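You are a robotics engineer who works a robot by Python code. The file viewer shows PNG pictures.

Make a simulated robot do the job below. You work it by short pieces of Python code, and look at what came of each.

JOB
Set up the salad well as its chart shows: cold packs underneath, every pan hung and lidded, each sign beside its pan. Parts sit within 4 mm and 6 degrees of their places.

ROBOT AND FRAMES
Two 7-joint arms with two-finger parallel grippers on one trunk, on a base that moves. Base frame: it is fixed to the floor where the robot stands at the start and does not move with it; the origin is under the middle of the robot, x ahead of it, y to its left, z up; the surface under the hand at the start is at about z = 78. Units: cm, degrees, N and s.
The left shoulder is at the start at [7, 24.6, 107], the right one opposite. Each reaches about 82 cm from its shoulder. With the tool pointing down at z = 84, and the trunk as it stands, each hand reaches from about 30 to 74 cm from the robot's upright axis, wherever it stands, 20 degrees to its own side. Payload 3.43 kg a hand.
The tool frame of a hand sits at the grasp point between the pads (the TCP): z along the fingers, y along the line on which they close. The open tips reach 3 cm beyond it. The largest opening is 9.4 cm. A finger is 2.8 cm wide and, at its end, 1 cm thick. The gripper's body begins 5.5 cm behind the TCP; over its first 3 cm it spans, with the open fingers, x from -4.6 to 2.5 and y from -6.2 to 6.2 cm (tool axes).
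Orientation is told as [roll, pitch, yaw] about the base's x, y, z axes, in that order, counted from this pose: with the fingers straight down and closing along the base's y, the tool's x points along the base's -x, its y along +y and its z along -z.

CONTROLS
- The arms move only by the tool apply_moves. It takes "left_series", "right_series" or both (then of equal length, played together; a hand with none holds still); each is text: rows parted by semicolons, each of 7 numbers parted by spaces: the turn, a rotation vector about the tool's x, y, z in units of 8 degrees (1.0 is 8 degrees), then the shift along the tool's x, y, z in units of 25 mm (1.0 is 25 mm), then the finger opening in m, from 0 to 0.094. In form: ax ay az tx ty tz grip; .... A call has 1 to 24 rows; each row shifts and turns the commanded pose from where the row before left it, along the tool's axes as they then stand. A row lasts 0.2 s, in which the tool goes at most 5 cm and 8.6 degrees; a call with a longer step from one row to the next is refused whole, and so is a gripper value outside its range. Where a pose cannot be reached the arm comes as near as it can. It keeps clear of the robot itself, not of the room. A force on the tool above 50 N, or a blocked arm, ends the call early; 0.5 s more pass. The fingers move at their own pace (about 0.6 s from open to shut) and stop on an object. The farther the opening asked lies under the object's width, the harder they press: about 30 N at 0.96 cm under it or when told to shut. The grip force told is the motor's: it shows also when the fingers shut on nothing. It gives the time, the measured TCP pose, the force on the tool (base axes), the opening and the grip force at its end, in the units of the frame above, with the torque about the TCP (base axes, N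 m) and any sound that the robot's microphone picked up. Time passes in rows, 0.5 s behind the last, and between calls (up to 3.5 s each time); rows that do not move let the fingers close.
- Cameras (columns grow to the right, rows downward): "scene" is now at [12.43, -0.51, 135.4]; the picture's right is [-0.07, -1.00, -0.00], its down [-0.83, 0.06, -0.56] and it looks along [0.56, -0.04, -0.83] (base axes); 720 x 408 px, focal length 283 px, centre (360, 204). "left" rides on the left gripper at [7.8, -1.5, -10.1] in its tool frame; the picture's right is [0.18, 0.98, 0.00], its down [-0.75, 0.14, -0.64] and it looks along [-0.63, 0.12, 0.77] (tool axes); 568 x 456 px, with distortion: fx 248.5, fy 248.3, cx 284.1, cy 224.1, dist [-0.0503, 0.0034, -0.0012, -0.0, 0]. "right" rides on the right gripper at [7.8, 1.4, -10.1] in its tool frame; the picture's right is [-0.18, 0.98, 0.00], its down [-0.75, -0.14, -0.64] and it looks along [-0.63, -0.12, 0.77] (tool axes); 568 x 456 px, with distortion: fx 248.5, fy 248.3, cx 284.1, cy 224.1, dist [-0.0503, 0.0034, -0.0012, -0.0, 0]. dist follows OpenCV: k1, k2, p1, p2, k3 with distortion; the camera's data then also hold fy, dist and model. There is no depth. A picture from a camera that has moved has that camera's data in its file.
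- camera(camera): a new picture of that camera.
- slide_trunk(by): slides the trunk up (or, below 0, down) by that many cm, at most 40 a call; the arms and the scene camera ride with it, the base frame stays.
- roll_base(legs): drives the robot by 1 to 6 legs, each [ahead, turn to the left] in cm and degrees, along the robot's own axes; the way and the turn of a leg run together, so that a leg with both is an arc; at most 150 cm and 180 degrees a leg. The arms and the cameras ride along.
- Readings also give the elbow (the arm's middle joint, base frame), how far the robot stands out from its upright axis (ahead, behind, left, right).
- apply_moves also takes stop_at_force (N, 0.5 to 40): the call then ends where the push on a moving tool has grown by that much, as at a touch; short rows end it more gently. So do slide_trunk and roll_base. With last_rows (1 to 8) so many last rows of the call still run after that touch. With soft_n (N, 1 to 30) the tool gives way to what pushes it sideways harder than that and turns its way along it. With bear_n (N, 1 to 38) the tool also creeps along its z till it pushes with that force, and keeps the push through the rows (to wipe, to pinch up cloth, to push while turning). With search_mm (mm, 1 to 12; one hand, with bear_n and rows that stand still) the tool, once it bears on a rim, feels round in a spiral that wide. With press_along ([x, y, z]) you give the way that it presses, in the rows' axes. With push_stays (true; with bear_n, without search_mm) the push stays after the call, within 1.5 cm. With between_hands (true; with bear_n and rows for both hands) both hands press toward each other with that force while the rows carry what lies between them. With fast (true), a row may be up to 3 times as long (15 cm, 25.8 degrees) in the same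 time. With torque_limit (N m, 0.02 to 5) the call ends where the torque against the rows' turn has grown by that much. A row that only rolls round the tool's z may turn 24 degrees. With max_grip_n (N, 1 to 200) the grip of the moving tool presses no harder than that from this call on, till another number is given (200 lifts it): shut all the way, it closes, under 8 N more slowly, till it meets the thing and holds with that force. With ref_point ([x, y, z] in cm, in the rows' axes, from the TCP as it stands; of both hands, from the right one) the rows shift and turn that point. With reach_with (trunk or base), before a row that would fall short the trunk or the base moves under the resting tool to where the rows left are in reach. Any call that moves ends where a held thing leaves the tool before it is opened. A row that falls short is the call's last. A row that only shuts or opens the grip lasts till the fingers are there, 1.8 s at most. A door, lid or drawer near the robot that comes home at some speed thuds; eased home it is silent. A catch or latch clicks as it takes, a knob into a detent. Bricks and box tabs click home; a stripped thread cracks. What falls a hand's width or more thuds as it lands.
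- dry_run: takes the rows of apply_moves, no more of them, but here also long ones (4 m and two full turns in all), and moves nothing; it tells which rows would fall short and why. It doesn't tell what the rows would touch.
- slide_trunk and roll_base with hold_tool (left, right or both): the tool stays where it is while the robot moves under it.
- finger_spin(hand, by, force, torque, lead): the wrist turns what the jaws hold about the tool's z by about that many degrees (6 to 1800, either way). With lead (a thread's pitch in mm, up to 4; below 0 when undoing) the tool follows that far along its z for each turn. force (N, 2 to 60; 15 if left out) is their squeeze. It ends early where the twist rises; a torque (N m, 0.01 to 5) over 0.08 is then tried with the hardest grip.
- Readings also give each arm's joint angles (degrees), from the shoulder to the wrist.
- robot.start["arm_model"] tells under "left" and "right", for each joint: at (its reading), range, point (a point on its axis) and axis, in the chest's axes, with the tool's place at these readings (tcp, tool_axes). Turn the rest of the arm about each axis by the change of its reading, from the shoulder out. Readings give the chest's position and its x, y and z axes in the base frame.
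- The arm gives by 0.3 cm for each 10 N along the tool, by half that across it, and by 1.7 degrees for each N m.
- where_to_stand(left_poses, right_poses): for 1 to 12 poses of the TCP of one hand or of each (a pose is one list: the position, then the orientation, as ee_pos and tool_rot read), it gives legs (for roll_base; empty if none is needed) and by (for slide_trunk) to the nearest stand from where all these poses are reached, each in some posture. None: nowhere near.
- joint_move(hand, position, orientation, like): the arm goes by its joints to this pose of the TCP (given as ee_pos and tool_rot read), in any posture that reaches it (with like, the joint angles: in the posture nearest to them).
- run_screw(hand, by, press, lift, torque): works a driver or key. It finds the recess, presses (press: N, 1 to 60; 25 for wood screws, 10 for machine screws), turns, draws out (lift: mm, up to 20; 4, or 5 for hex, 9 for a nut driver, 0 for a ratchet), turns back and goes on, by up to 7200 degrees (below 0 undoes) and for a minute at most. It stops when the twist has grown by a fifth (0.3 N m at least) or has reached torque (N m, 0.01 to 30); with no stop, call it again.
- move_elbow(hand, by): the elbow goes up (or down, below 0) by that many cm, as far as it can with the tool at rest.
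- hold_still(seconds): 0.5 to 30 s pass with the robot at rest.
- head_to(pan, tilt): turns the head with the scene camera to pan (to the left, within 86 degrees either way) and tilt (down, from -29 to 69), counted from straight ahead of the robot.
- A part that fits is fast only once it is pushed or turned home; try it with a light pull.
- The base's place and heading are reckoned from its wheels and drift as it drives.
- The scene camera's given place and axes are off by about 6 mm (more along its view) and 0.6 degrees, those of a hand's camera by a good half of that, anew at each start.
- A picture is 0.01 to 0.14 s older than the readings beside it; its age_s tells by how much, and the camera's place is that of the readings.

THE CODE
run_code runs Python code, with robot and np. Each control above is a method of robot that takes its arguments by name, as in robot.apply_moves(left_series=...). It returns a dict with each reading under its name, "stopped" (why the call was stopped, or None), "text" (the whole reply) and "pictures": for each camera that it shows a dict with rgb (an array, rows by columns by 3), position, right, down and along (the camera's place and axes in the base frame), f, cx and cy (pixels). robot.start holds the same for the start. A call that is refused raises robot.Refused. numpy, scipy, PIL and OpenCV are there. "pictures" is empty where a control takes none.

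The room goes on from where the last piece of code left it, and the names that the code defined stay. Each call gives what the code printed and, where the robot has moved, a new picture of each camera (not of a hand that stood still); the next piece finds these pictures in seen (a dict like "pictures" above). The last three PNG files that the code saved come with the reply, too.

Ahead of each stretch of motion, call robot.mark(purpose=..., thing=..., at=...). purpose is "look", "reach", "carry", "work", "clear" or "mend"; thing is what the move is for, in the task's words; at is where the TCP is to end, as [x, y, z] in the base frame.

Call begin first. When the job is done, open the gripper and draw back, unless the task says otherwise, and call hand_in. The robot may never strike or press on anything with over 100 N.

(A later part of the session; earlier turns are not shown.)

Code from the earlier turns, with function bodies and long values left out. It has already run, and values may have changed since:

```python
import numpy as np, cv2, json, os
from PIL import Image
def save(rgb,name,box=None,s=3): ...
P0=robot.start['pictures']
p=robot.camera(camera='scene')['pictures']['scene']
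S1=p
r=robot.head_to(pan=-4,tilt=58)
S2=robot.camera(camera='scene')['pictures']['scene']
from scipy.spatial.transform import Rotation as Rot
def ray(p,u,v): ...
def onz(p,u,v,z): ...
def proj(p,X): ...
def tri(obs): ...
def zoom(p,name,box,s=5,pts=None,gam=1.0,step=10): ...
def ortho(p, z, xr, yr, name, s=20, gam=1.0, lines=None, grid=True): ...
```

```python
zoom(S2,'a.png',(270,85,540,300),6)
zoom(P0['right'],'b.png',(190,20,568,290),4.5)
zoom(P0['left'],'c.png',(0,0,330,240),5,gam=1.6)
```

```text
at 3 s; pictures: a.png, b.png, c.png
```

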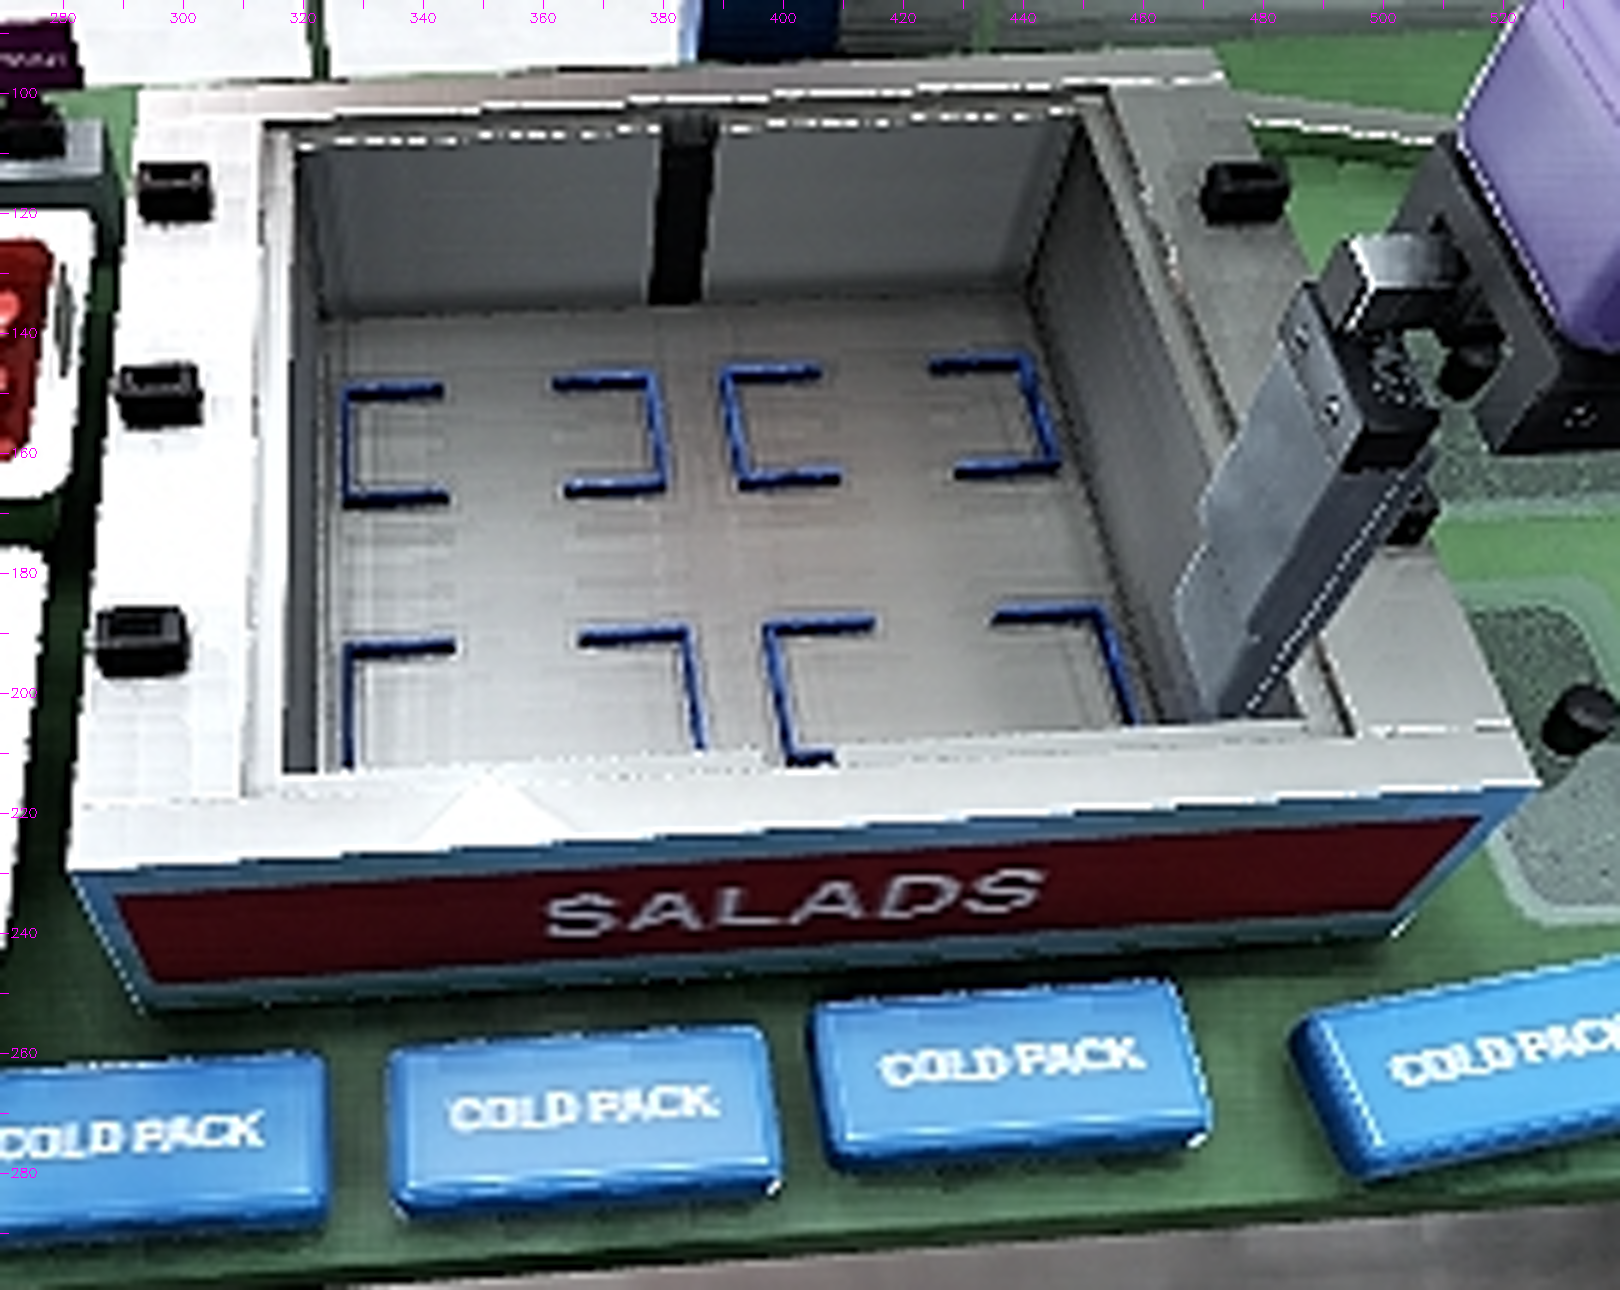

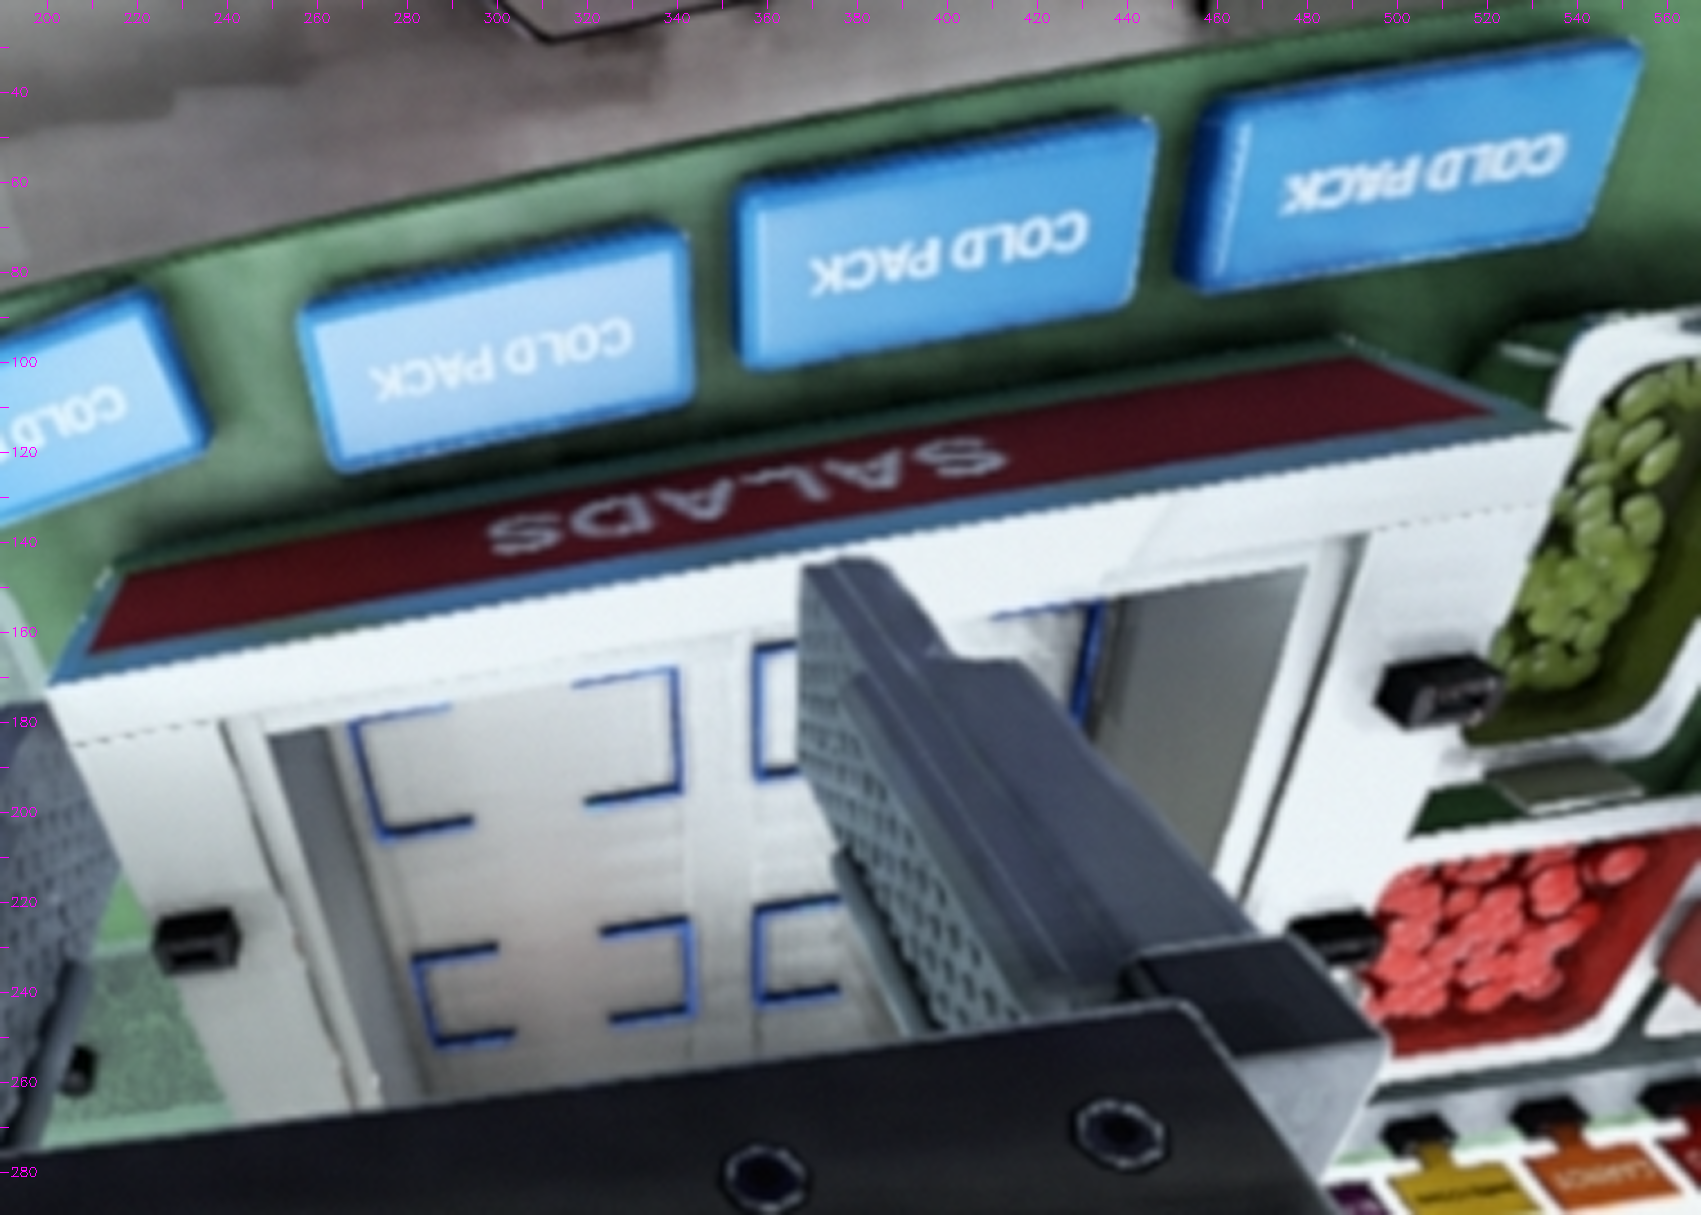

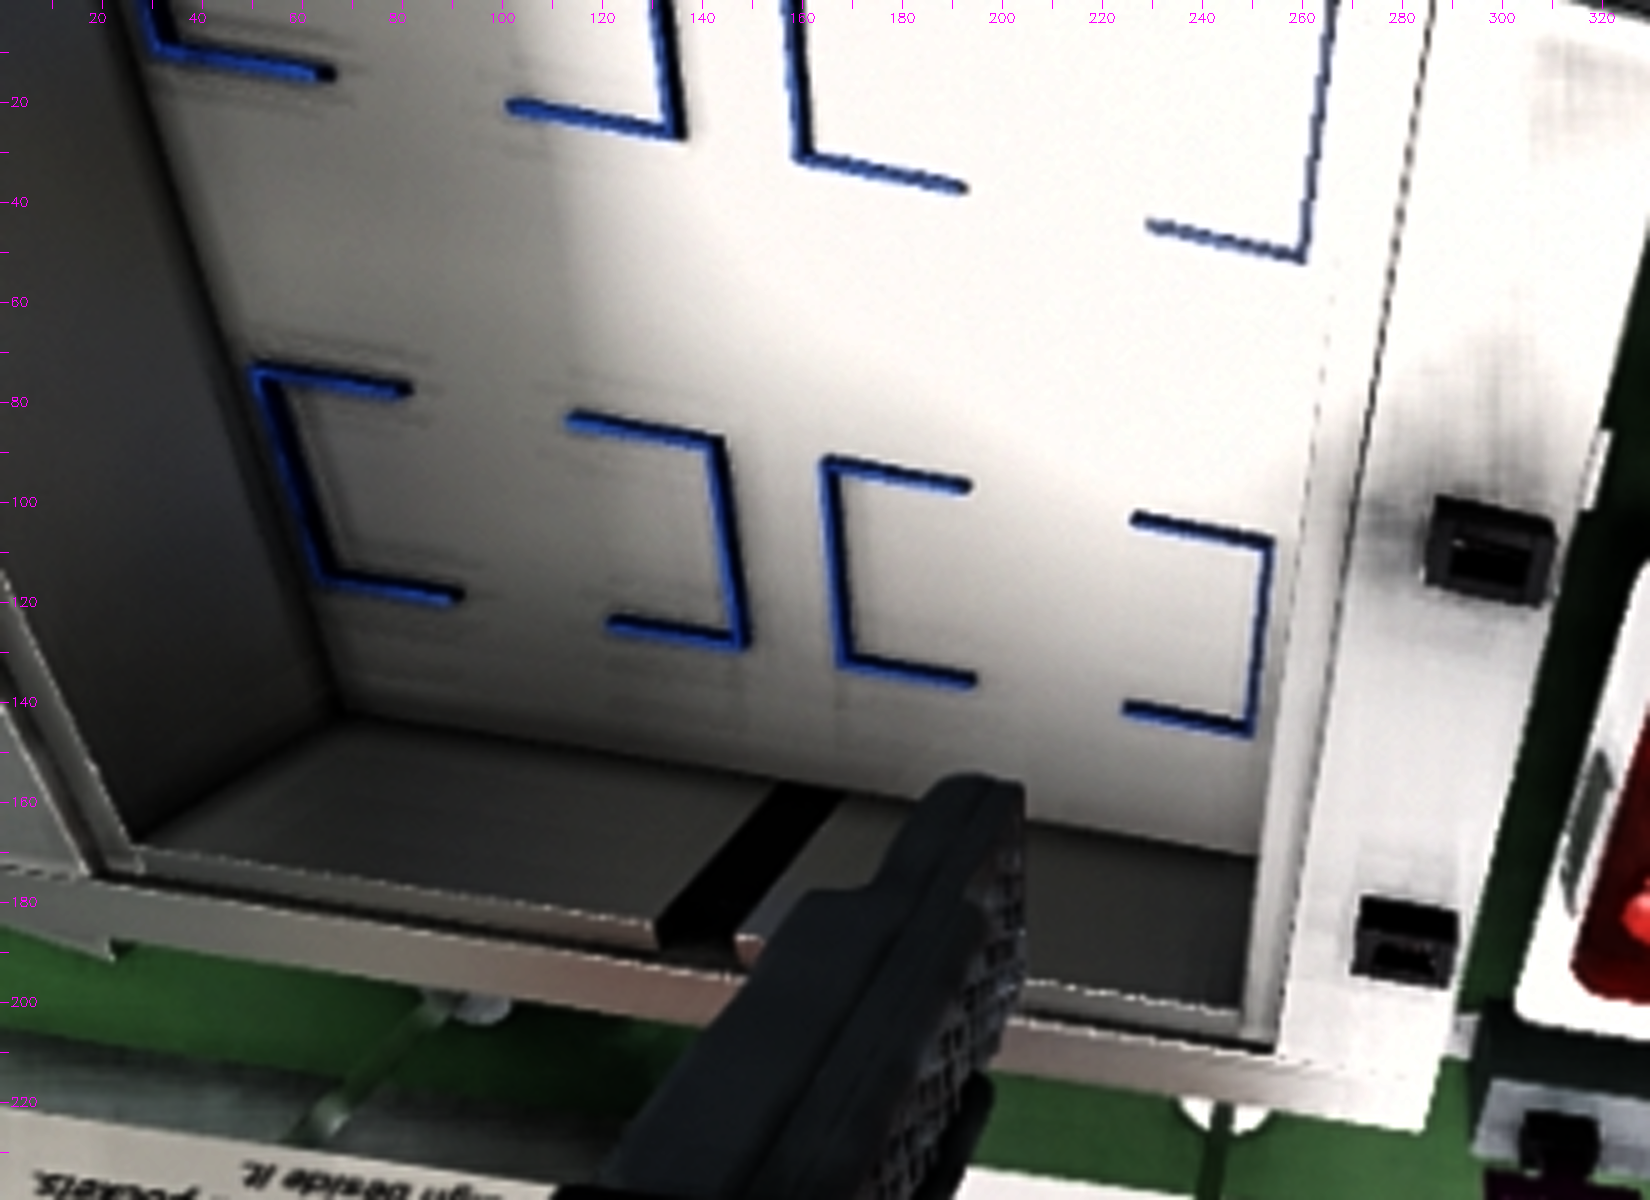

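```python
L0,R0=P0['left'],P0['right']
def zp(p,box,s):
    return lambda X,Y:(p,box[0]+X/s-0.5,box[1]+Y/s-0.5)
s_=zp(S2,(270,85),6); r_=zp(R0,(190,20),4.5); l_=zp(L0,(0,0),5)
F={
'RRp far-right':[s_(1024,359),r_(440,1043),l_(322,579)],
'RRp near-right':[s_(1052,463),r_(418,959),l_(258,372)],
'RRp far-left':[s_(727,374),r_(690,1014),l_(740,640)],
'RRp near-left':[s_(743,483),r_(687,921),l_(714,443)],
'RLp far-right':[s_(651,379),r_(760,1002),l_(843,661)],
'RLp near-right':[s_(661,486),r_(759,909),l_(829,464)],
'RLp far-left':[s_(347,393),l_(1249,729)],
'RLp near-left':[s_(348,502),l_(1268,543)],
'FRp far-right':[s_(1100,610),r_(385,835),l_(159,51)],
'FRp far-left':[s_(770,629),r_(679,791),l_(674,133)],
'FLp far-right':[s_(685,633),r_(759,776),l_(802,156)],
'FLp far-left':[s_(349,652),l_(1302,259)],
'FRp near-left':[s_(792,759),r_(675,670)],
'top FL':[s_(69,871),r_(1573,429)],
'top FR':[s_(1538,785),r_(49,686)],
'top RL':[s_(138,88),l_(1423,1131)],
'bot FL':[s_(142,1010),r_(1345,340)],
'bot FR':[s_(1396,935),r_(108,570)],
'inner FL':[s_(284,773),r_(1307,567)],
'inner FR':[s_(1305,719),r_(268,735)],
'recess FL':[s_(243,797),r_(1369,535)],
'recess FR':[s_(1353,735),r_(221,722)],
'recess RL':[s_(262,122),l_(1277,1053)],
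'recess RR':[s_(1108,88),l_(91,877)],
'inner RR':[s_(1080,115),l_(133,845)],
'inner RL':[s_(296,147),l_(1241,1014)],
'floor RR':[s_(1028,287),l_(343,712)],
'slot L':[s_(661,137),l_(736,935)],
'slot R':[s_(717,131),l_(655,921)],
'sock L mid':[s_(157,378),l_(1492,562)],
'sock L rear':[s_(173,174),l_(1404,960)],
'sock L front':[s_(139,624),r_(1458,700)],
'red FL top':[s_(115,895),r_(1497,412)],
'red FR top':[s_(1480,817),r_(85,654)],
'red FL bot':[s_(155,983),r_(1357,359)],
'red FR bot':[s_(1381,912),r_(122,576)],
}
for k,o in F.items():
    X,e=tri(o); print(f"{k:16s}",X.round(2),e)
```

```text
RRp far-right    [ 65.13 -26.36  78.79] [0.38, 0.05, 0.35]
RRp near-right   [ 59.08 -26.36  78.62] [0.43, 0.11, 0.37]
RRp far-left     [ 65.07 -12.84  78.92] [0.41, 0.2, 0.22]
RRp near-left    [ 59.04 -12.81  78.56] [0.41, 0.03, 0.38]
RLp far-right    [64.99 -9.34 78.99] [0.38, 0.06, 0.4]
RLp near-right   [59.03 -9.29 78.58] [0.4, 0.08, 0.46]
RLp far-left     [65.28  4.12 78.58] [0.38, 0.38]
RLp near-left    [59.17  4.12 78.4 ] [0.41, 0.41]
FRp far-right    [ 51.31 -26.52  78.47] [0.36, 0.08, 0.38]
FRp far-left     [ 51.32 -12.87  78.46] [0.35, 0.03, 0.35]
FLp far-right    [51.24 -9.36 78.55] [0.31, 0.16, 0.44]
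FLp far-left     [51.48  4.18 78.25] [0.4, 0.4]
FRp near-left    [ 45.5  -12.68  77.68] [0.06, 0.06]
top FL           [36.42 12.17 88.76] [0.21, 0.21]
top FR           [ 37.57 -35.35  86.26] [0.14, 0.14]
top RL           [73.61 11.77 88.64] [0.41, 0.41]
bot FL           [36.35 12.07 78.17] [0.11, 0.11]
bot FR           [ 38.74 -37.    72.13] [0.05, 0.05]
inner FL         [39.89  5.79 88.06] [0.15, 0.15]
inner FR         [ 40.67 -28.33  86.44] [0.01, 0.01]
recess FL        [38.77  6.98 88.68] [0.13, 0.13]
recess FR        [ 40.05 -29.91  86.16] [0.06, 0.06]
recess RL        [71.35  6.64 88.51] [0.36, 0.36]
recess RR        [ 71.   -28.7   88.69] [0.32, 0.32]
inner RR         [ 70.01 -27.42  88.17] [0.32, 0.32]
inner RL         [70.59  5.34 87.78] [0.34, 0.34]
floor RR         [ 70.06 -27.64  78.35] [0.31, 0.31]
slot L           [70.12 -9.83 88.  ] [0.4, 0.4]
slot R           [ 69.89 -12.08  88.31] [0.33, 0.33]
sock L mid       [55.43  9.86 90.25] [0.32, 0.32]
sock L rear      [66.27  9.78 90.2 ] [0.33, 0.33]
sock L front     [43.9  10.04 90.92] [0.23, 0.23]
red FL top       [36.31 11.12 87.08] [0.25, 0.25]
red FR top       [ 37.8  -34.73  83.66] [0.17, 0.17]
red FL bot       [36.4  11.21 80.25] [0.15, 0.15]
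red FR bot       [ 38.77 -35.79  73.86] [0.21, 0.21]
at 3 s; pictures: none, as the robot has not moved
```

```python
BASE=np.array([[-1,0,0],[0,1,0],[0,0,-1]],float)
def Rm(rpy): return Rot.from_euler('xyz',rpy,degrees=True).as_matrix()@BASE
def toolpic(p,pos,rpy):
    R=Rm(rpy); q=dict(p); q['position']=R.T@(np.array(p['position'])-pos)
    for k in('right','down','along'): q[k]=R.T@np.array(p[k])
    return q
Rt=toolpic(R0,np.array(robot.start['right_ee_pos']),robot.start['right_tool_rot'])
Lt=toolpic(L0,np.array(robot.start['left_ee_pos']),robot.start['left_tool_rot'])
print(Rt['position'],Lt['position'])
zoom(R0,'a.png',(60,130,530,400),3.5,gam=0.55)
zoom(S2,'b.png',(450,0,720,230),6,gam=0.7)
zoom(S1,'c.png',(200,150,340,290),10,gam=0.7)
```

```text
[  7.74731784   1.54352396 -10.16      ] [  7.77740506  -1.4935764  -10.16      ]
at 3 s; pictures: a.png, b.png, c.png
```

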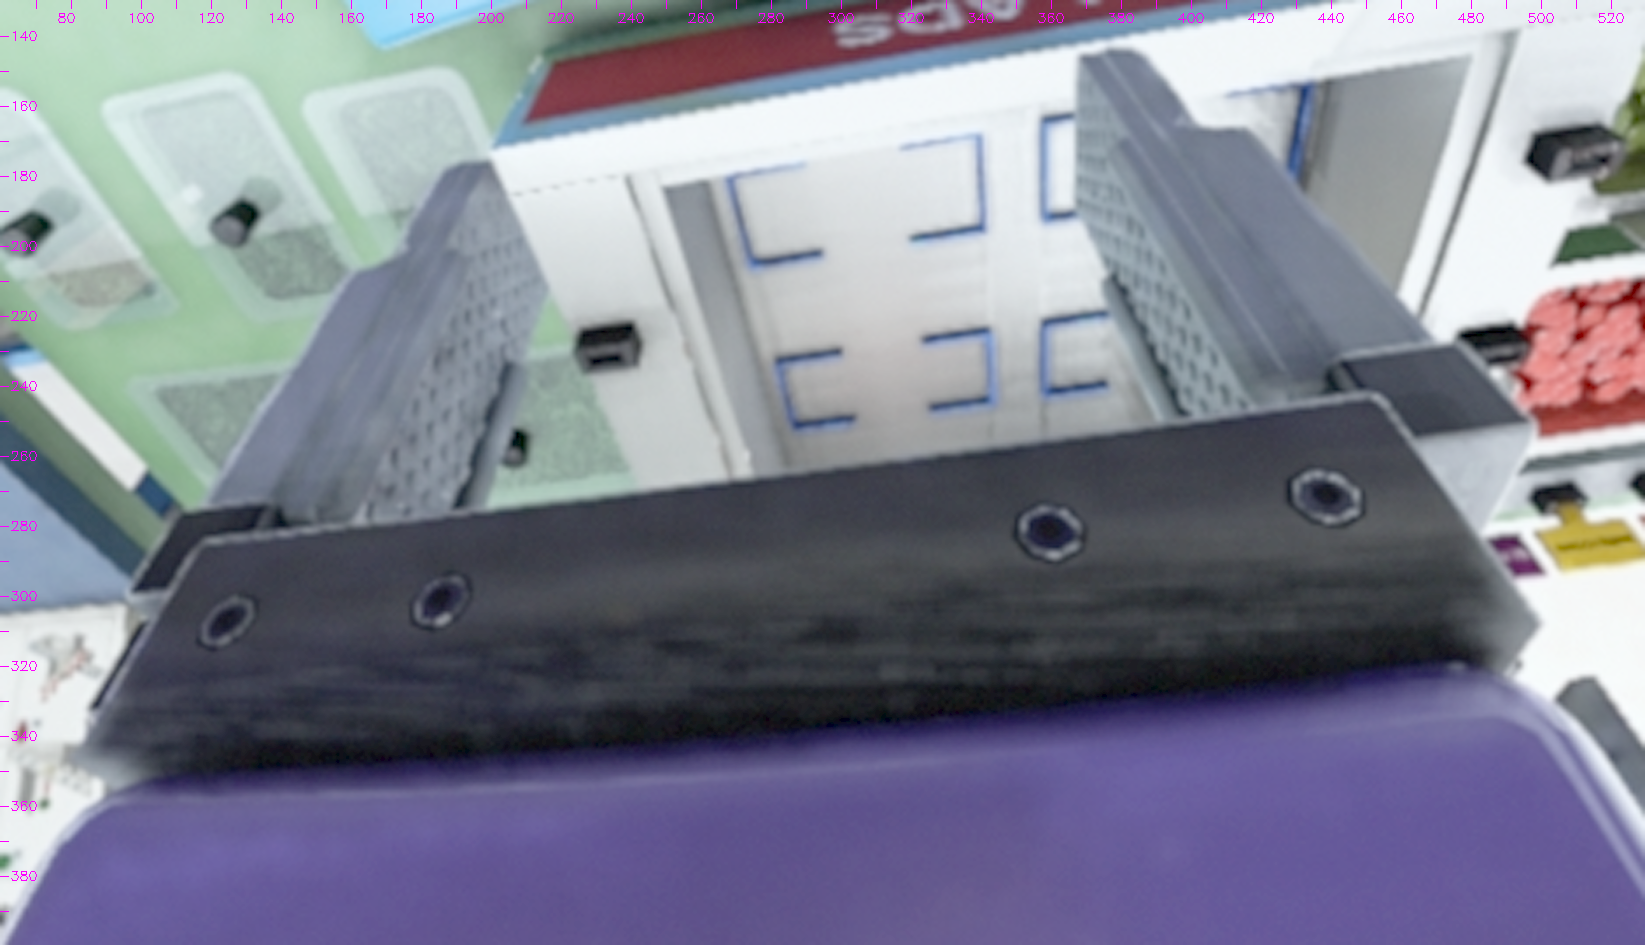

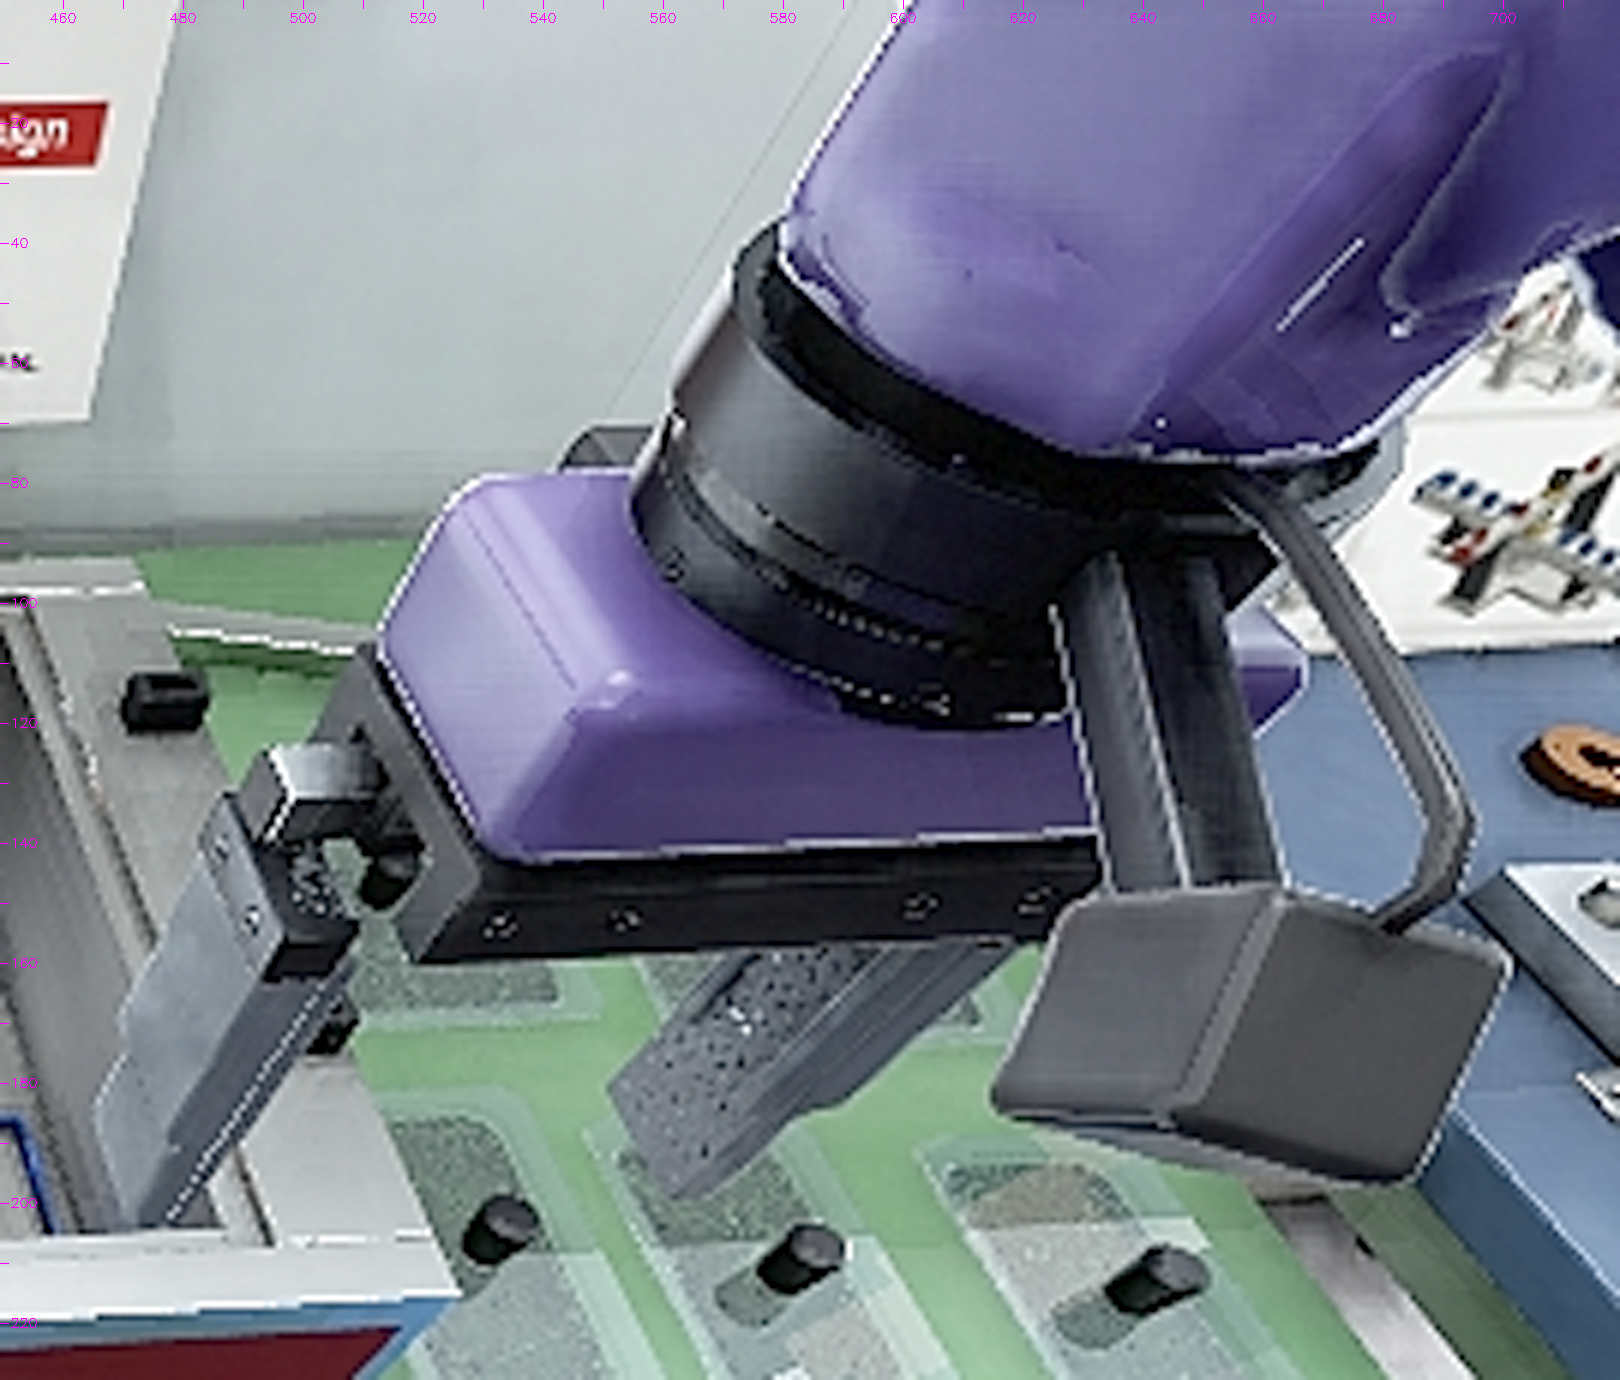

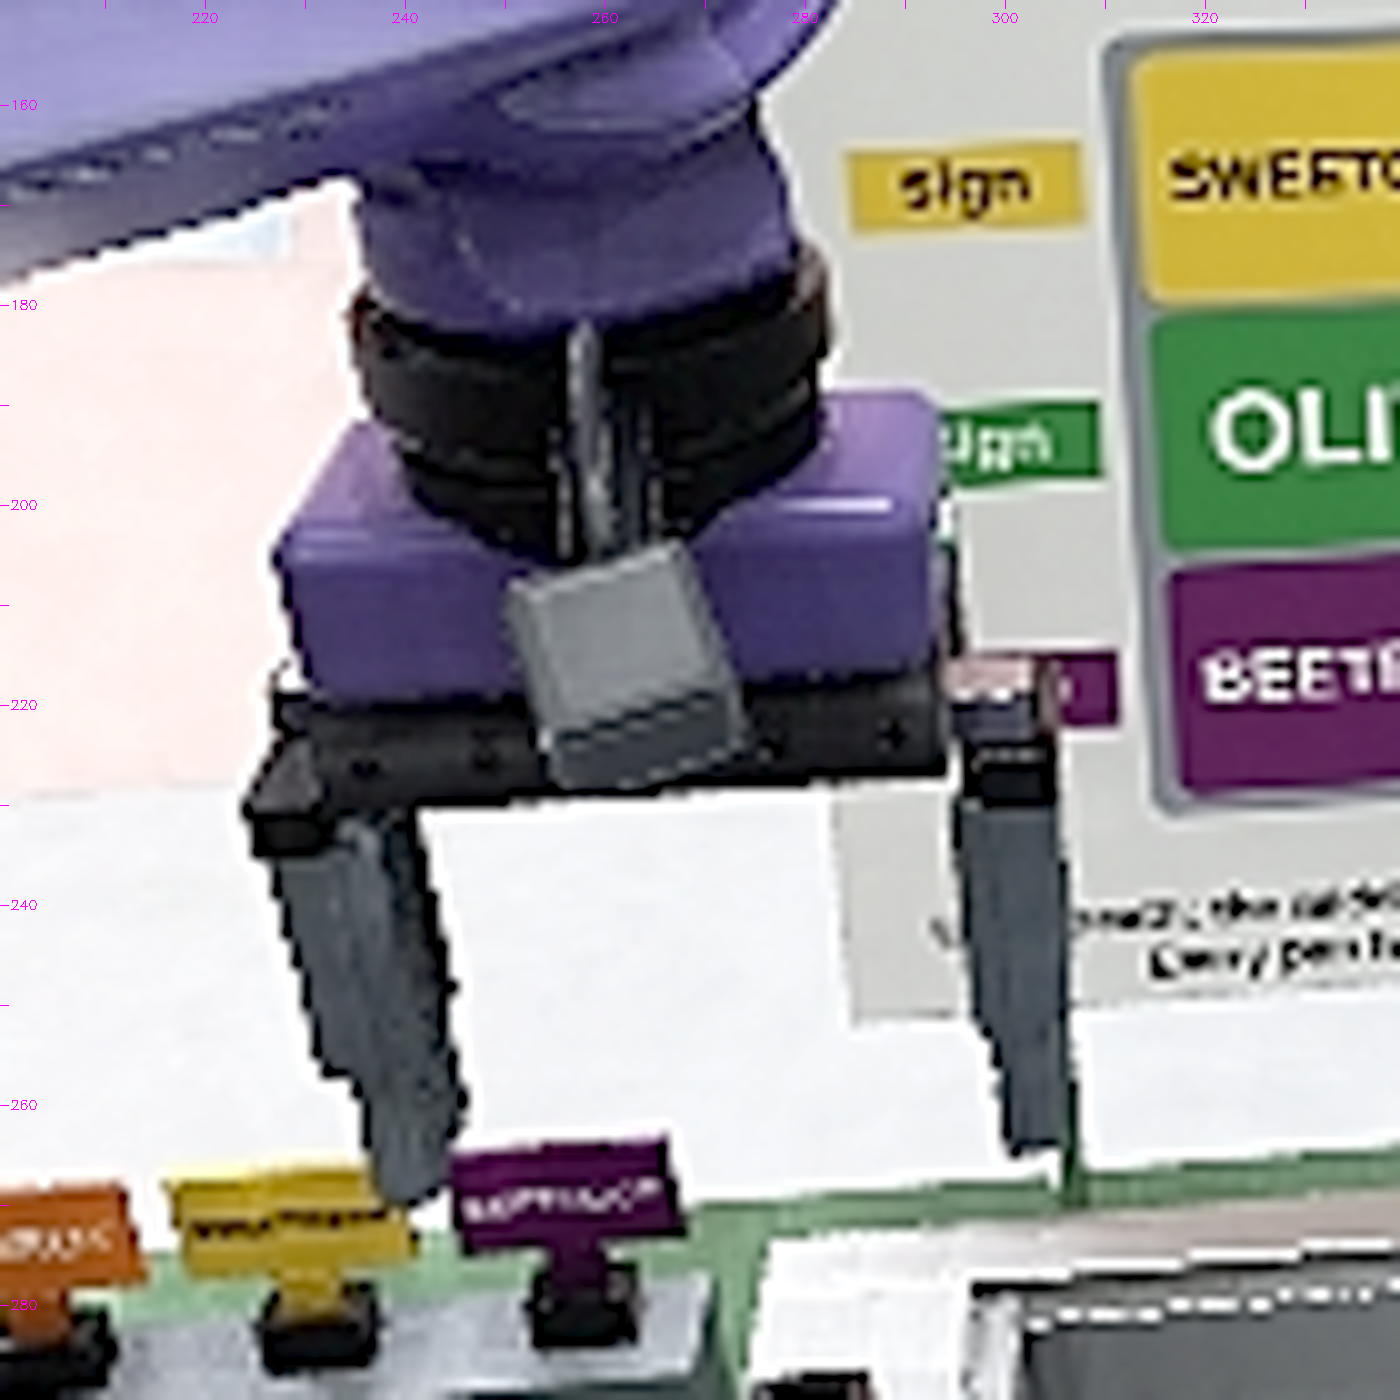

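```python
a_=zp(Rt,(60,130),3.5)
def onplane(p,u,v,ax,val):
    o,d=ray(p,u,v); return o+d*(val-o[ax])/d[ax]
for nm,XY in [('plate L',(203,543)),('plate R',(1381,396)),('plate top R',(1538,624)),('plate top L',(80,752))]:
    print(nm,onplane(*a_(*XY),0,2.5).round(2))
print('tip R inner',onplane(*a_(1081,57),1,4.7).round(2),'tip L inner',onplane(*a_(492,163),1,-4.7).round(2), 'tipL far',onplane(*a_(549,292),1,-4.7).round(2))
S2t=toolpic(S2,np.array(robot.start['right_ee_pos']),robot.start['right_tool_rot'])
b_=zp(S2t,(450,0),6)
print('plate corner',tri([a_(1381,396),b_(410,960)]))
print('screw',tri([a_(1326,497),b_(500,925)]),tri([a_(1049,532),b_(625,918)]),tri([a_(440,601),b_(922,905)]),tri([a_(227,622),b_(1038,902)]))
print('tip',tri([a_(492,163),b_(672,1197)]))
# pack text
print(tri([s_(455,1115),r_(1087,230)]),tri([s_(718,1103),r_(812,277)]))
print(tri([s_(882,1071),r_(632,335)]),tri([s_(1143,1057),r_(372,382)]))
print(tri([s_(262,1131),r_(1285,197)]))
```

```text
plate L [ 2.5  -4.76 -5.56]
plate R [ 2.5   5.13 -5.56]
plate top R [ 2.5   5.09 -7.5 ]
plate top L [ 2.5  -4.76 -7.46]
tip R inner [2.31 4.7  1.48] tip L inner [ 1.58 -4.7   2.94] tipL far [-1.19 -4.7   2.89]
plate corner (array([ 2.03301219,  5.36019478, -5.33281294]), [0.14, 0.14])
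screw (array([ 2.10908184,  4.51047594, -6.19927207]), [0.06, 0.06]) (array([ 1.93153759,  2.52529915, -6.03546259]), [0.03, 0.03]) (array([ 1.1615938 , -3.03604296, -5.28314161]), [0.19, 0.19]) (array([ 1.40423444, -4.873026  , -5.44735841]), [0.37, 0.37])
tip (array([ 0.63781226, -5.38017198,  4.41383535]), [0.23, 0.23])
(array([30.90352678,  1.01723018, 80.22115445]), [0.21, 0.21]) (array([30.85606711, -7.77285424, 79.9345072 ]), [0.15, 0.15])
(array([ 31.83565485, -13.65579329,  79.11084609]), [0.18, 0.18]) (array([ 31.73587732, -22.78890485,  79.00490286]), [0.18, 0.18])
(array([30.90629444,  7.4379646 , 80.04182941]), [0.18, 0.18])
at 3 s; pictures: none, as the robot has not moved
```

```python
zoom(L0,'a.png',(70,140,470,370),4.2,gam=0.5)
zoom(R0,'b.png',(140,130,440,270),5.5,gam=0.8)
```

```text
at 3 s; pictures: a.png, b.png
```

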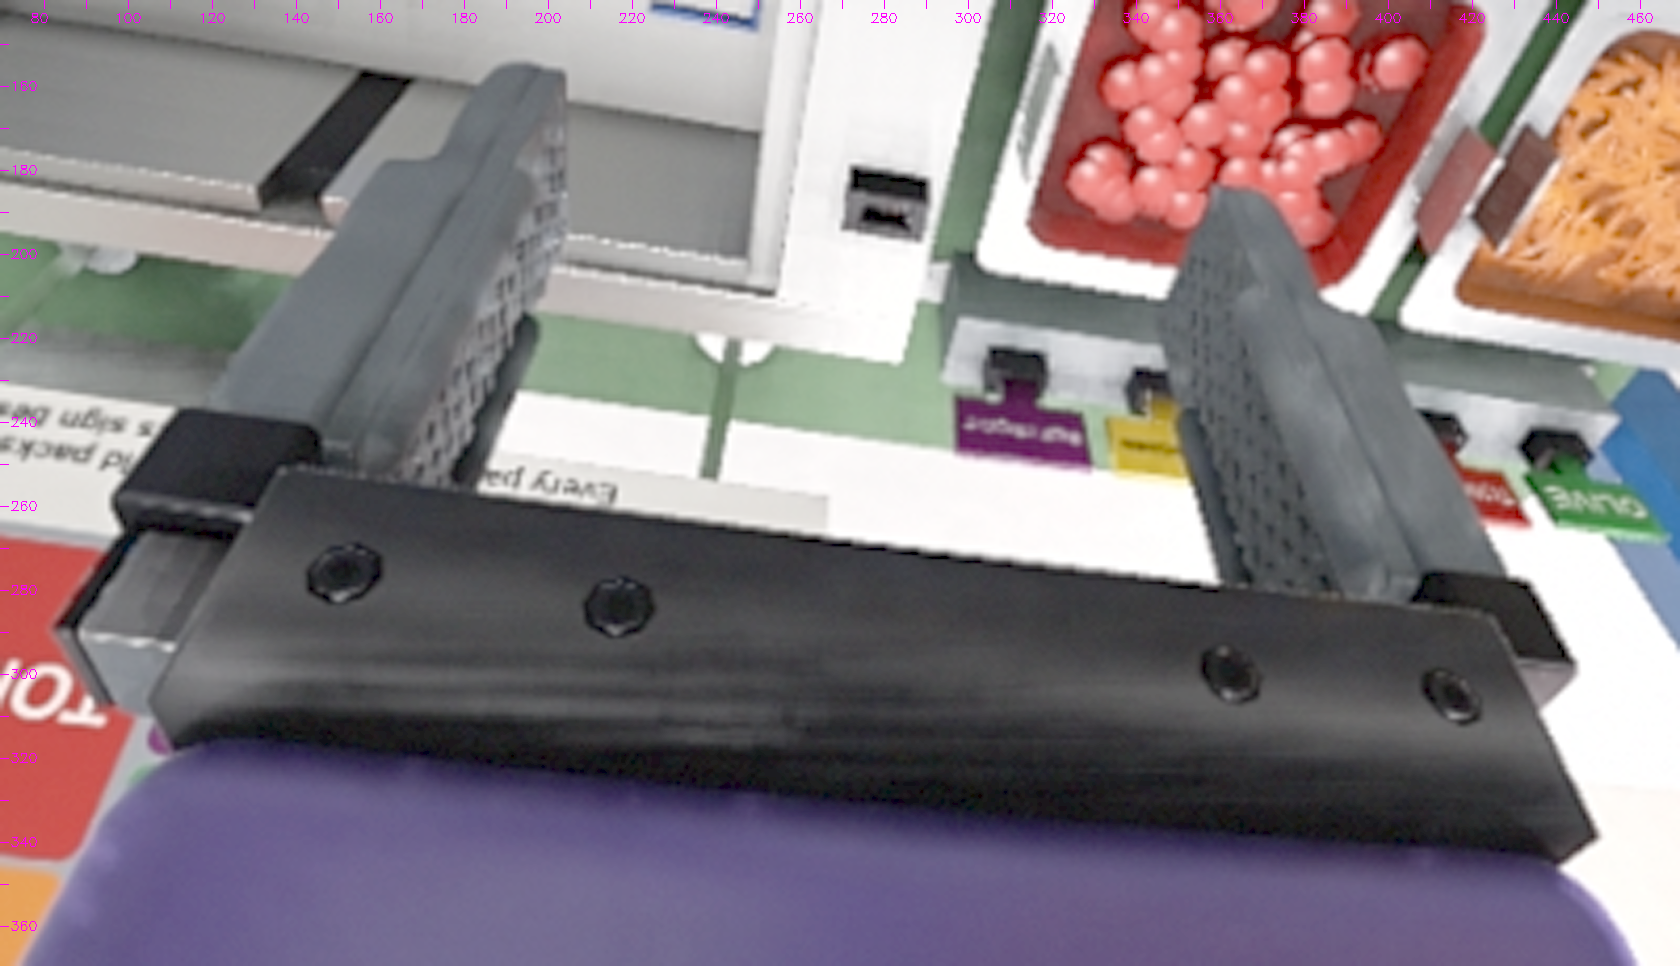

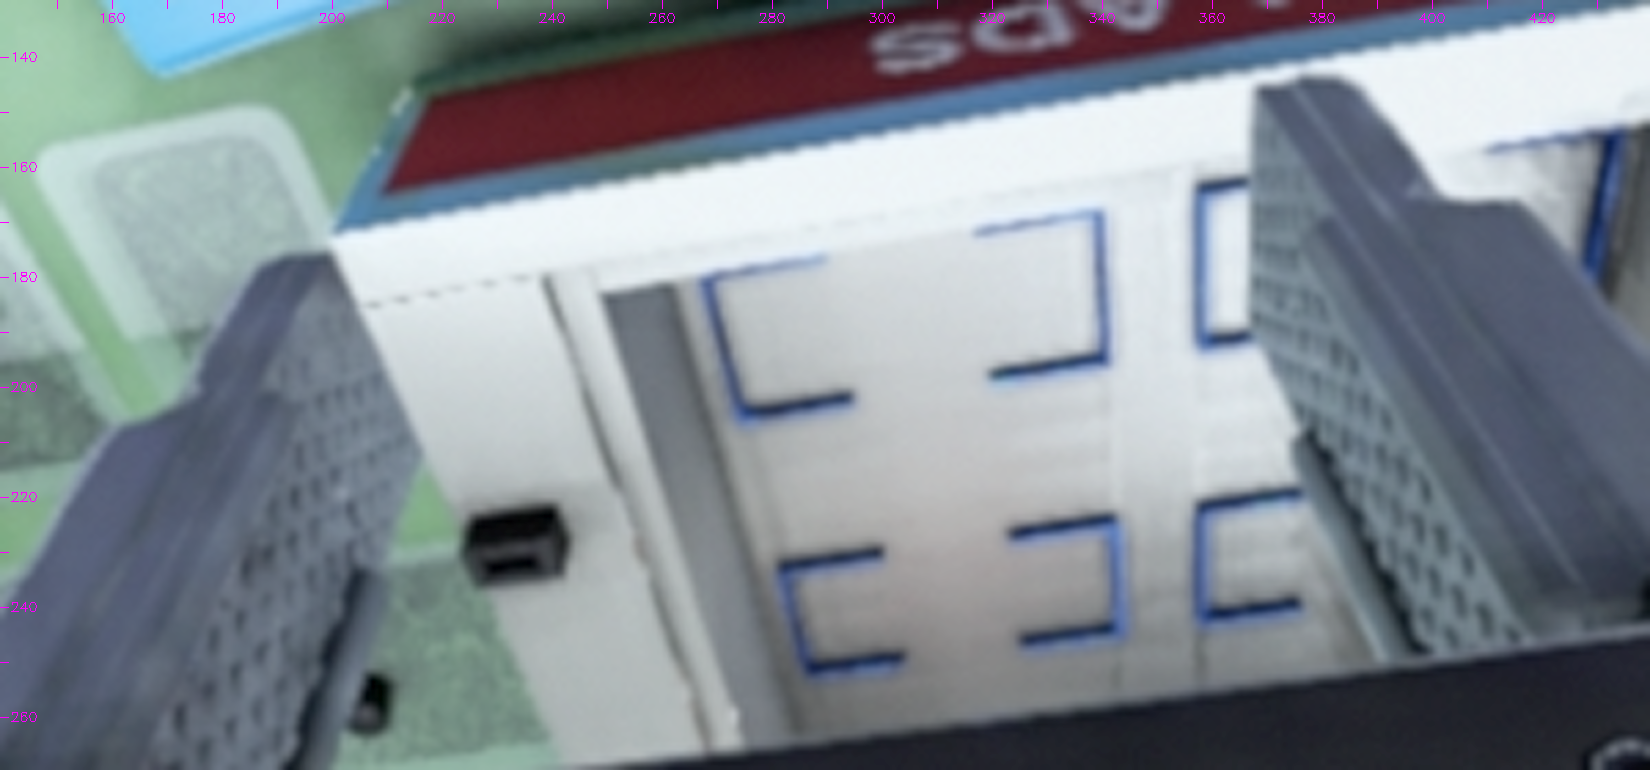

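```python
from scipy.optimize import least_squares
CAL={'scene':np.zeros(6),'left':np.zeros(6),'right':np.zeros(6)}
for k in P0: P0[k]['cam']=k
S1['cam']=S2['cam']='scene'; Rt['cam']='right'; Lt['cam']='left'; S2t['cam']='scene'
def cor(p,cal=None):
    c=(cal or CAL)[p['cam']]
    M=np.stack([p['right'],p['down'],p['along']],1)
    U,_,Vt=np.linalg.svd(M); M=U@Vt
    q=dict(p); q['position']=np.array(p['position'])+M@c[:3]
    M2=M@Rot.from_rotvec(np.radians(c[3:])).as_matrix()
    q['right'],q['down'],q['along']=M2.T
    return q
# nominal camera in tool frame (mean of both, mirrored)
la=zp(Lt,(70,140),4.2); ra=zp(Rt,(60,130),3.5); rb=zp(Rt,(140,130),5.5); b_=zp(S2t,(450,0),6)
S1t=toolpic(S1,np.array(robot.start['left_ee_pos']),robot.start['left_tool_rot']); S1t['cam']='scene'; c_=zp(S1t,(200,150),10)
# model params
PAR={'w':(5.2,1),'px':(2.5,0.15),'pz':(-5.5,0.1),'pz2':(-7.5,1),'s1':(4.4,1),'s2':(2.4,1),'sz':(-6.3,1),'tx':(1.4,0.15),'tz':(3.0,0.08),
     'cx':(55,5),'cy':(-11,5),'yaw':(0,2),'zt':(88.6,3),'zl':(88,3),'zf':(78.3,3),'zp':(78.6,3),'z0':(78,0.5),
     'pa':(1.75,2),'pb':(15.2,2),'pc':(3.9,2),'pd':(10,2),'ox':(18.6,2),'oy':(23,2),'rx':(16.3,2),'ry':(17.8,2),'ix':(15.2,2),'iy':(16.6,2),'sy':(21,2),'zs':(90.3,2),'sx':(10.8,1),'slot':(1.1,1)}
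def W(m,x,y,z):
    a=np.radians(m['yaw']); return np.array([m['cx']+x*np.cos(a)-y*np.sin(a),m['cy']+x*np.sin(a)+y*np.cos(a),z])
OBS=[]
def add(fn,obs,sig=0.6):
    for o in obs: OBS.append((fn,o,sig))
add(lambda m:[m['px'],-m['w'],m['pz']],[la(281,467),ra(203,543)])
add(lambda m:[m['px'], m['w'],m['pz']],[la(1494,615),ra(1381,396),b_(410,960)])
add(lambda m:[m['px'],-m['w'],m['pz2']],[la(148,706),ra(80,752)],1.5)
add(lambda m:[m['px'], m['w'],m['pz2']],[la(1598,836),ra(1538,624)],1.0)
add(lambda m:[m['px'],-m['s1'],m['sz']],[la(344,573),ra(227,622),b_(1038,902),c_(893,737)])
add(lambda m:[m['px'],-m['s2'],m['sz']],[la(619,606),ra(440,601),b_(922,905)])
add(lambda m:[m['px'],m['s2'],m['sz']],[la(1230,674),ra(1049,532),b_(625,918),c_(487,760)])
add(lambda m:[m['px'],m['s1'],m['sz']],[la(1452,696),ra(1326,497),b_(500,925),c_(365,768)])
add(lambda m:[m['tx'],-4.7,m['tz']],[la(565,72),rb(331,255)],0.8)
add(lambda m:[m['tx'],4.7,m['tz']],[la(1216,188),rb(1257,90)],0.8)
add(lambda m:[-m['tx'],4.7,m['tz']],[la(1157,319)],1.2)
add(lambda m:[-m['tx'],-4.7,m['tz']],[rb(421,463),b_(608,1087)],1.2)
def wf(sx,kx,sy,ky,kz): return lambda m:W(m,sx*m[kx] if kx else 0,sy*m[ky] if ky else 0,m[kz])
MF={'RRp far-right':wf(1,'pd',-1,'pb','zp'),'RRp near-right':wf(1,'pc',-1,'pb','zp'),'RRp far-left':wf(1,'pd',-1,'pa','zp'),'RRp near-left':wf(1,'pc',-1,'pa','zp'),
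'RLp far-right':wf(1,'pd',1,'pa','zp'),'RLp near-right':wf(1,'pc',1,'pa','zp'),'RLp far-left':wf(1,'pd',1,'pb','zp'),'RLp near-left':wf(1,'pc',1,'pb','zp'),
'FRp far-right':wf(-1,'pc',-1,'pb','zp'),'FRp far-left':wf(-1,'pc',-1,'pa','zp'),'FLp far-right':wf(-1,'pc',1,'pa','zp'),'FLp far-left':wf(-1,'pc',1,'pb','zp'),'FRp near-left':wf(-1,'pd',-1,'pa','zp'),
'top FL':wf(-1,'ox',1,'oy','zt'),'top FR':wf(-1,'ox',-1,'oy','zt'),'top RL':wf(1,'ox',1,'oy','zt'),'bot FL':wf(-1,'ox',1,'oy','z0'),'bot FR':wf(-1,'ox',-1,'oy','z0'),
'inner FL':wf(-1,'ix',1,'iy','zl'),'inner FR':wf(-1,'ix',-1,'iy','zl'),'inner RR':wf(1,'ix',-1,'iy','zl'),'inner RL':wf(1,'ix',1,'iy','zl'),'floor RR':wf(1,'ix',-1,'iy','zf'),
'recess FL':wf(-1,'rx',1,'ry','zt'),'recess FR':wf(-1,'rx',-1,'ry','zt'),'recess RL':wf(1,'rx',1,'ry','zt'),'recess RR':wf(1,'rx',-1,'ry','zt'),
'slot L':wf(1,'ix',1,'slot','zl'),'slot R':wf(1,'ix',-1,'slot','zl'),'sock L mid':wf(0,None,1,'sy','zs'),'sock L rear':wf(1,'sx',1,'sy','zs'),'sock L front':wf(-1,'sx',1,'sy','zs')}
for k,fn in MF.items(): add(fn,F[k],0.6 if 'p ' in k[:4] else 1.0)
def fit(verbose=True):
    global CAL,M
    names=list(PAR); cams=list(CAL)
    def unpack(x):
        return {c:x[6*i:6*i+6] for i,c in enumerate(cams)},dict(zip(names,x[6*len(cams):]))
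    def res(x):
        cal,m=unpack(x); out=[]; cache={}
        for fn,(p,u,v),sg in OBS:
            if id(p) not in cache: cache[id(p)]=cor(p,cal)
            out+=list((proj(cache[id(p)],fn(m))[0]-[u,v])/sg)
        for c in cams:
            k=1 if c=='scene' else 0.6
            out+=list(cal[c]/(k*np.array([.5,.5,1.0,.5,.5,.5])))
        out+=[(m[n]-PAR[n][0])/PAR[n][1] for n in names]
        return np.array(out)
    x0=np.concatenate([CAL[c] for c in cams]+[[globals().get('M',{}).get(n,PAR[n][0]) for n in names]])
    s=least_squares(res,x0,loss='soft_l1',f_scale=1.5)
    cal,M=unpack(s.x); CAL={c:cal[c].copy() for c in cams}
    sd=np.sqrt(np.diag(np.linalg.inv(s.jac.T@s.jac)))
    r=res(s.x)[:2*len(OBS)].reshape(-1,2)
    if verbose:
        for i,c in enumerate(cams): print(c,CAL[c].round(2),sd[6*i:6*i+6].round(2))
        print({n:(round(float(M[n]),2),round(float(sd[6*len(cams)+i]),2)) for i,n in enumerate(names)})
        print('rms',np.sqrt((r**2).mean()),[(i,OBS[i][1][0]['cam'],r[i].round(1).tolist()) for i in range(len(r)) if np.abs(r[i]).max()>2])
M={}
fit()
```

```text
scene [ 0.47  0.49 -0.17  0.45  0.09 -0.45] [0.13 0.1  0.08 0.12 0.14 0.1 ]
left [ 0.14 -0.18 -0.5  -0.24  0.4  -0.12] [0.03 0.07 0.08 0.17 0.12 0.08]
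right [-0.12  0.18  0.64  0.2  -0.07 -0.01] [0.02 0.06 0.08 0.12 0.11 0.08]
{'w': (4.69, 0.04), 'px': (2.28, 0.06), 'pz': (-5.41, 0.08), 'pz2': (-7.25, 0.08), 's1': (3.96, 0.03), 's2': (2.17, 0.02), 'sz': (-6.23, 0.08), 'tx': (1.34, 0.04), 'tz': (2.89, 0.09), 'cx': (55.2, 0.13), 'cy': (-11.36, 0.06), 'yaw': (0.17, 0.1), 'zt': (88.44, 0.16), 'zl': (87.88, 0.18), 'zf': (78.09, 0.28), 'zp': (78.45, 0.2), 'z0': (77.93, 0.25), 'pa': (1.74, 0.03), 'pb': (15.4, 0.06), 'pc': (3.92, 0.03), 'pd': (10.12, 0.06), 'ox': (18.6, 0.08), 'oy': (23.1, 0.09), 'rx': (16.26, 0.09), 'ry': (17.92, 0.09), 'ix': (15.23, 0.08), 'iy': (16.68, 0.08), 'sy': (21.14, 0.1), 'zs': (90.36, 0.2), 'sx': (10.94, 0.11), 'slot': (1.2, 0.09)}
rms 0.6000070475152767 [(4, 'scene', [3.0, 1.5])]
at 3 s; pictures: none, as the robot has not moved
```

```python
def ctri(obs): return tri([(cor(p),u,v) for p,u,v in obs])
print(ctri([s_(455,1115),r_(1087,230)]),ctri([s_(718,1103),r_(812,277)]))
print(ctri([s_(882,1071),r_(632,335)]),ctri([s_(1143,1057),r_(372,382)]))
print(ctri([s_(262,1131),r_(1285,197)]))
a=ortho(cor(S2),80.3,(25,39),(-45,22),None,s=25)
b=ortho(cor(R0),80.3,(25,39),(-45,22),None,s=25)
c=ortho(cor(P0['scene']),80.3,(25,39),(-45,22),None,s=25)
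Image.fromarray(np.vstack([a,b,c])).save('a.png')
```

```text
(array([30.9476351 ,  0.41898145, 80.36006254]), [0.01, 0.01]) (array([30.84231207, -8.32284513, 80.39196329]), [0.06, 0.06])
(array([ 31.74417617, -14.10785144,  79.87108027]), [0.01, 0.01]) (array([ 31.52631947, -22.94192694,  80.2814895 ]), [0.01, 0.01])
(array([30.97867296,  6.85179684, 80.00215023]), [0.06, 0.06])
at 3 s; pictures: a.png
```

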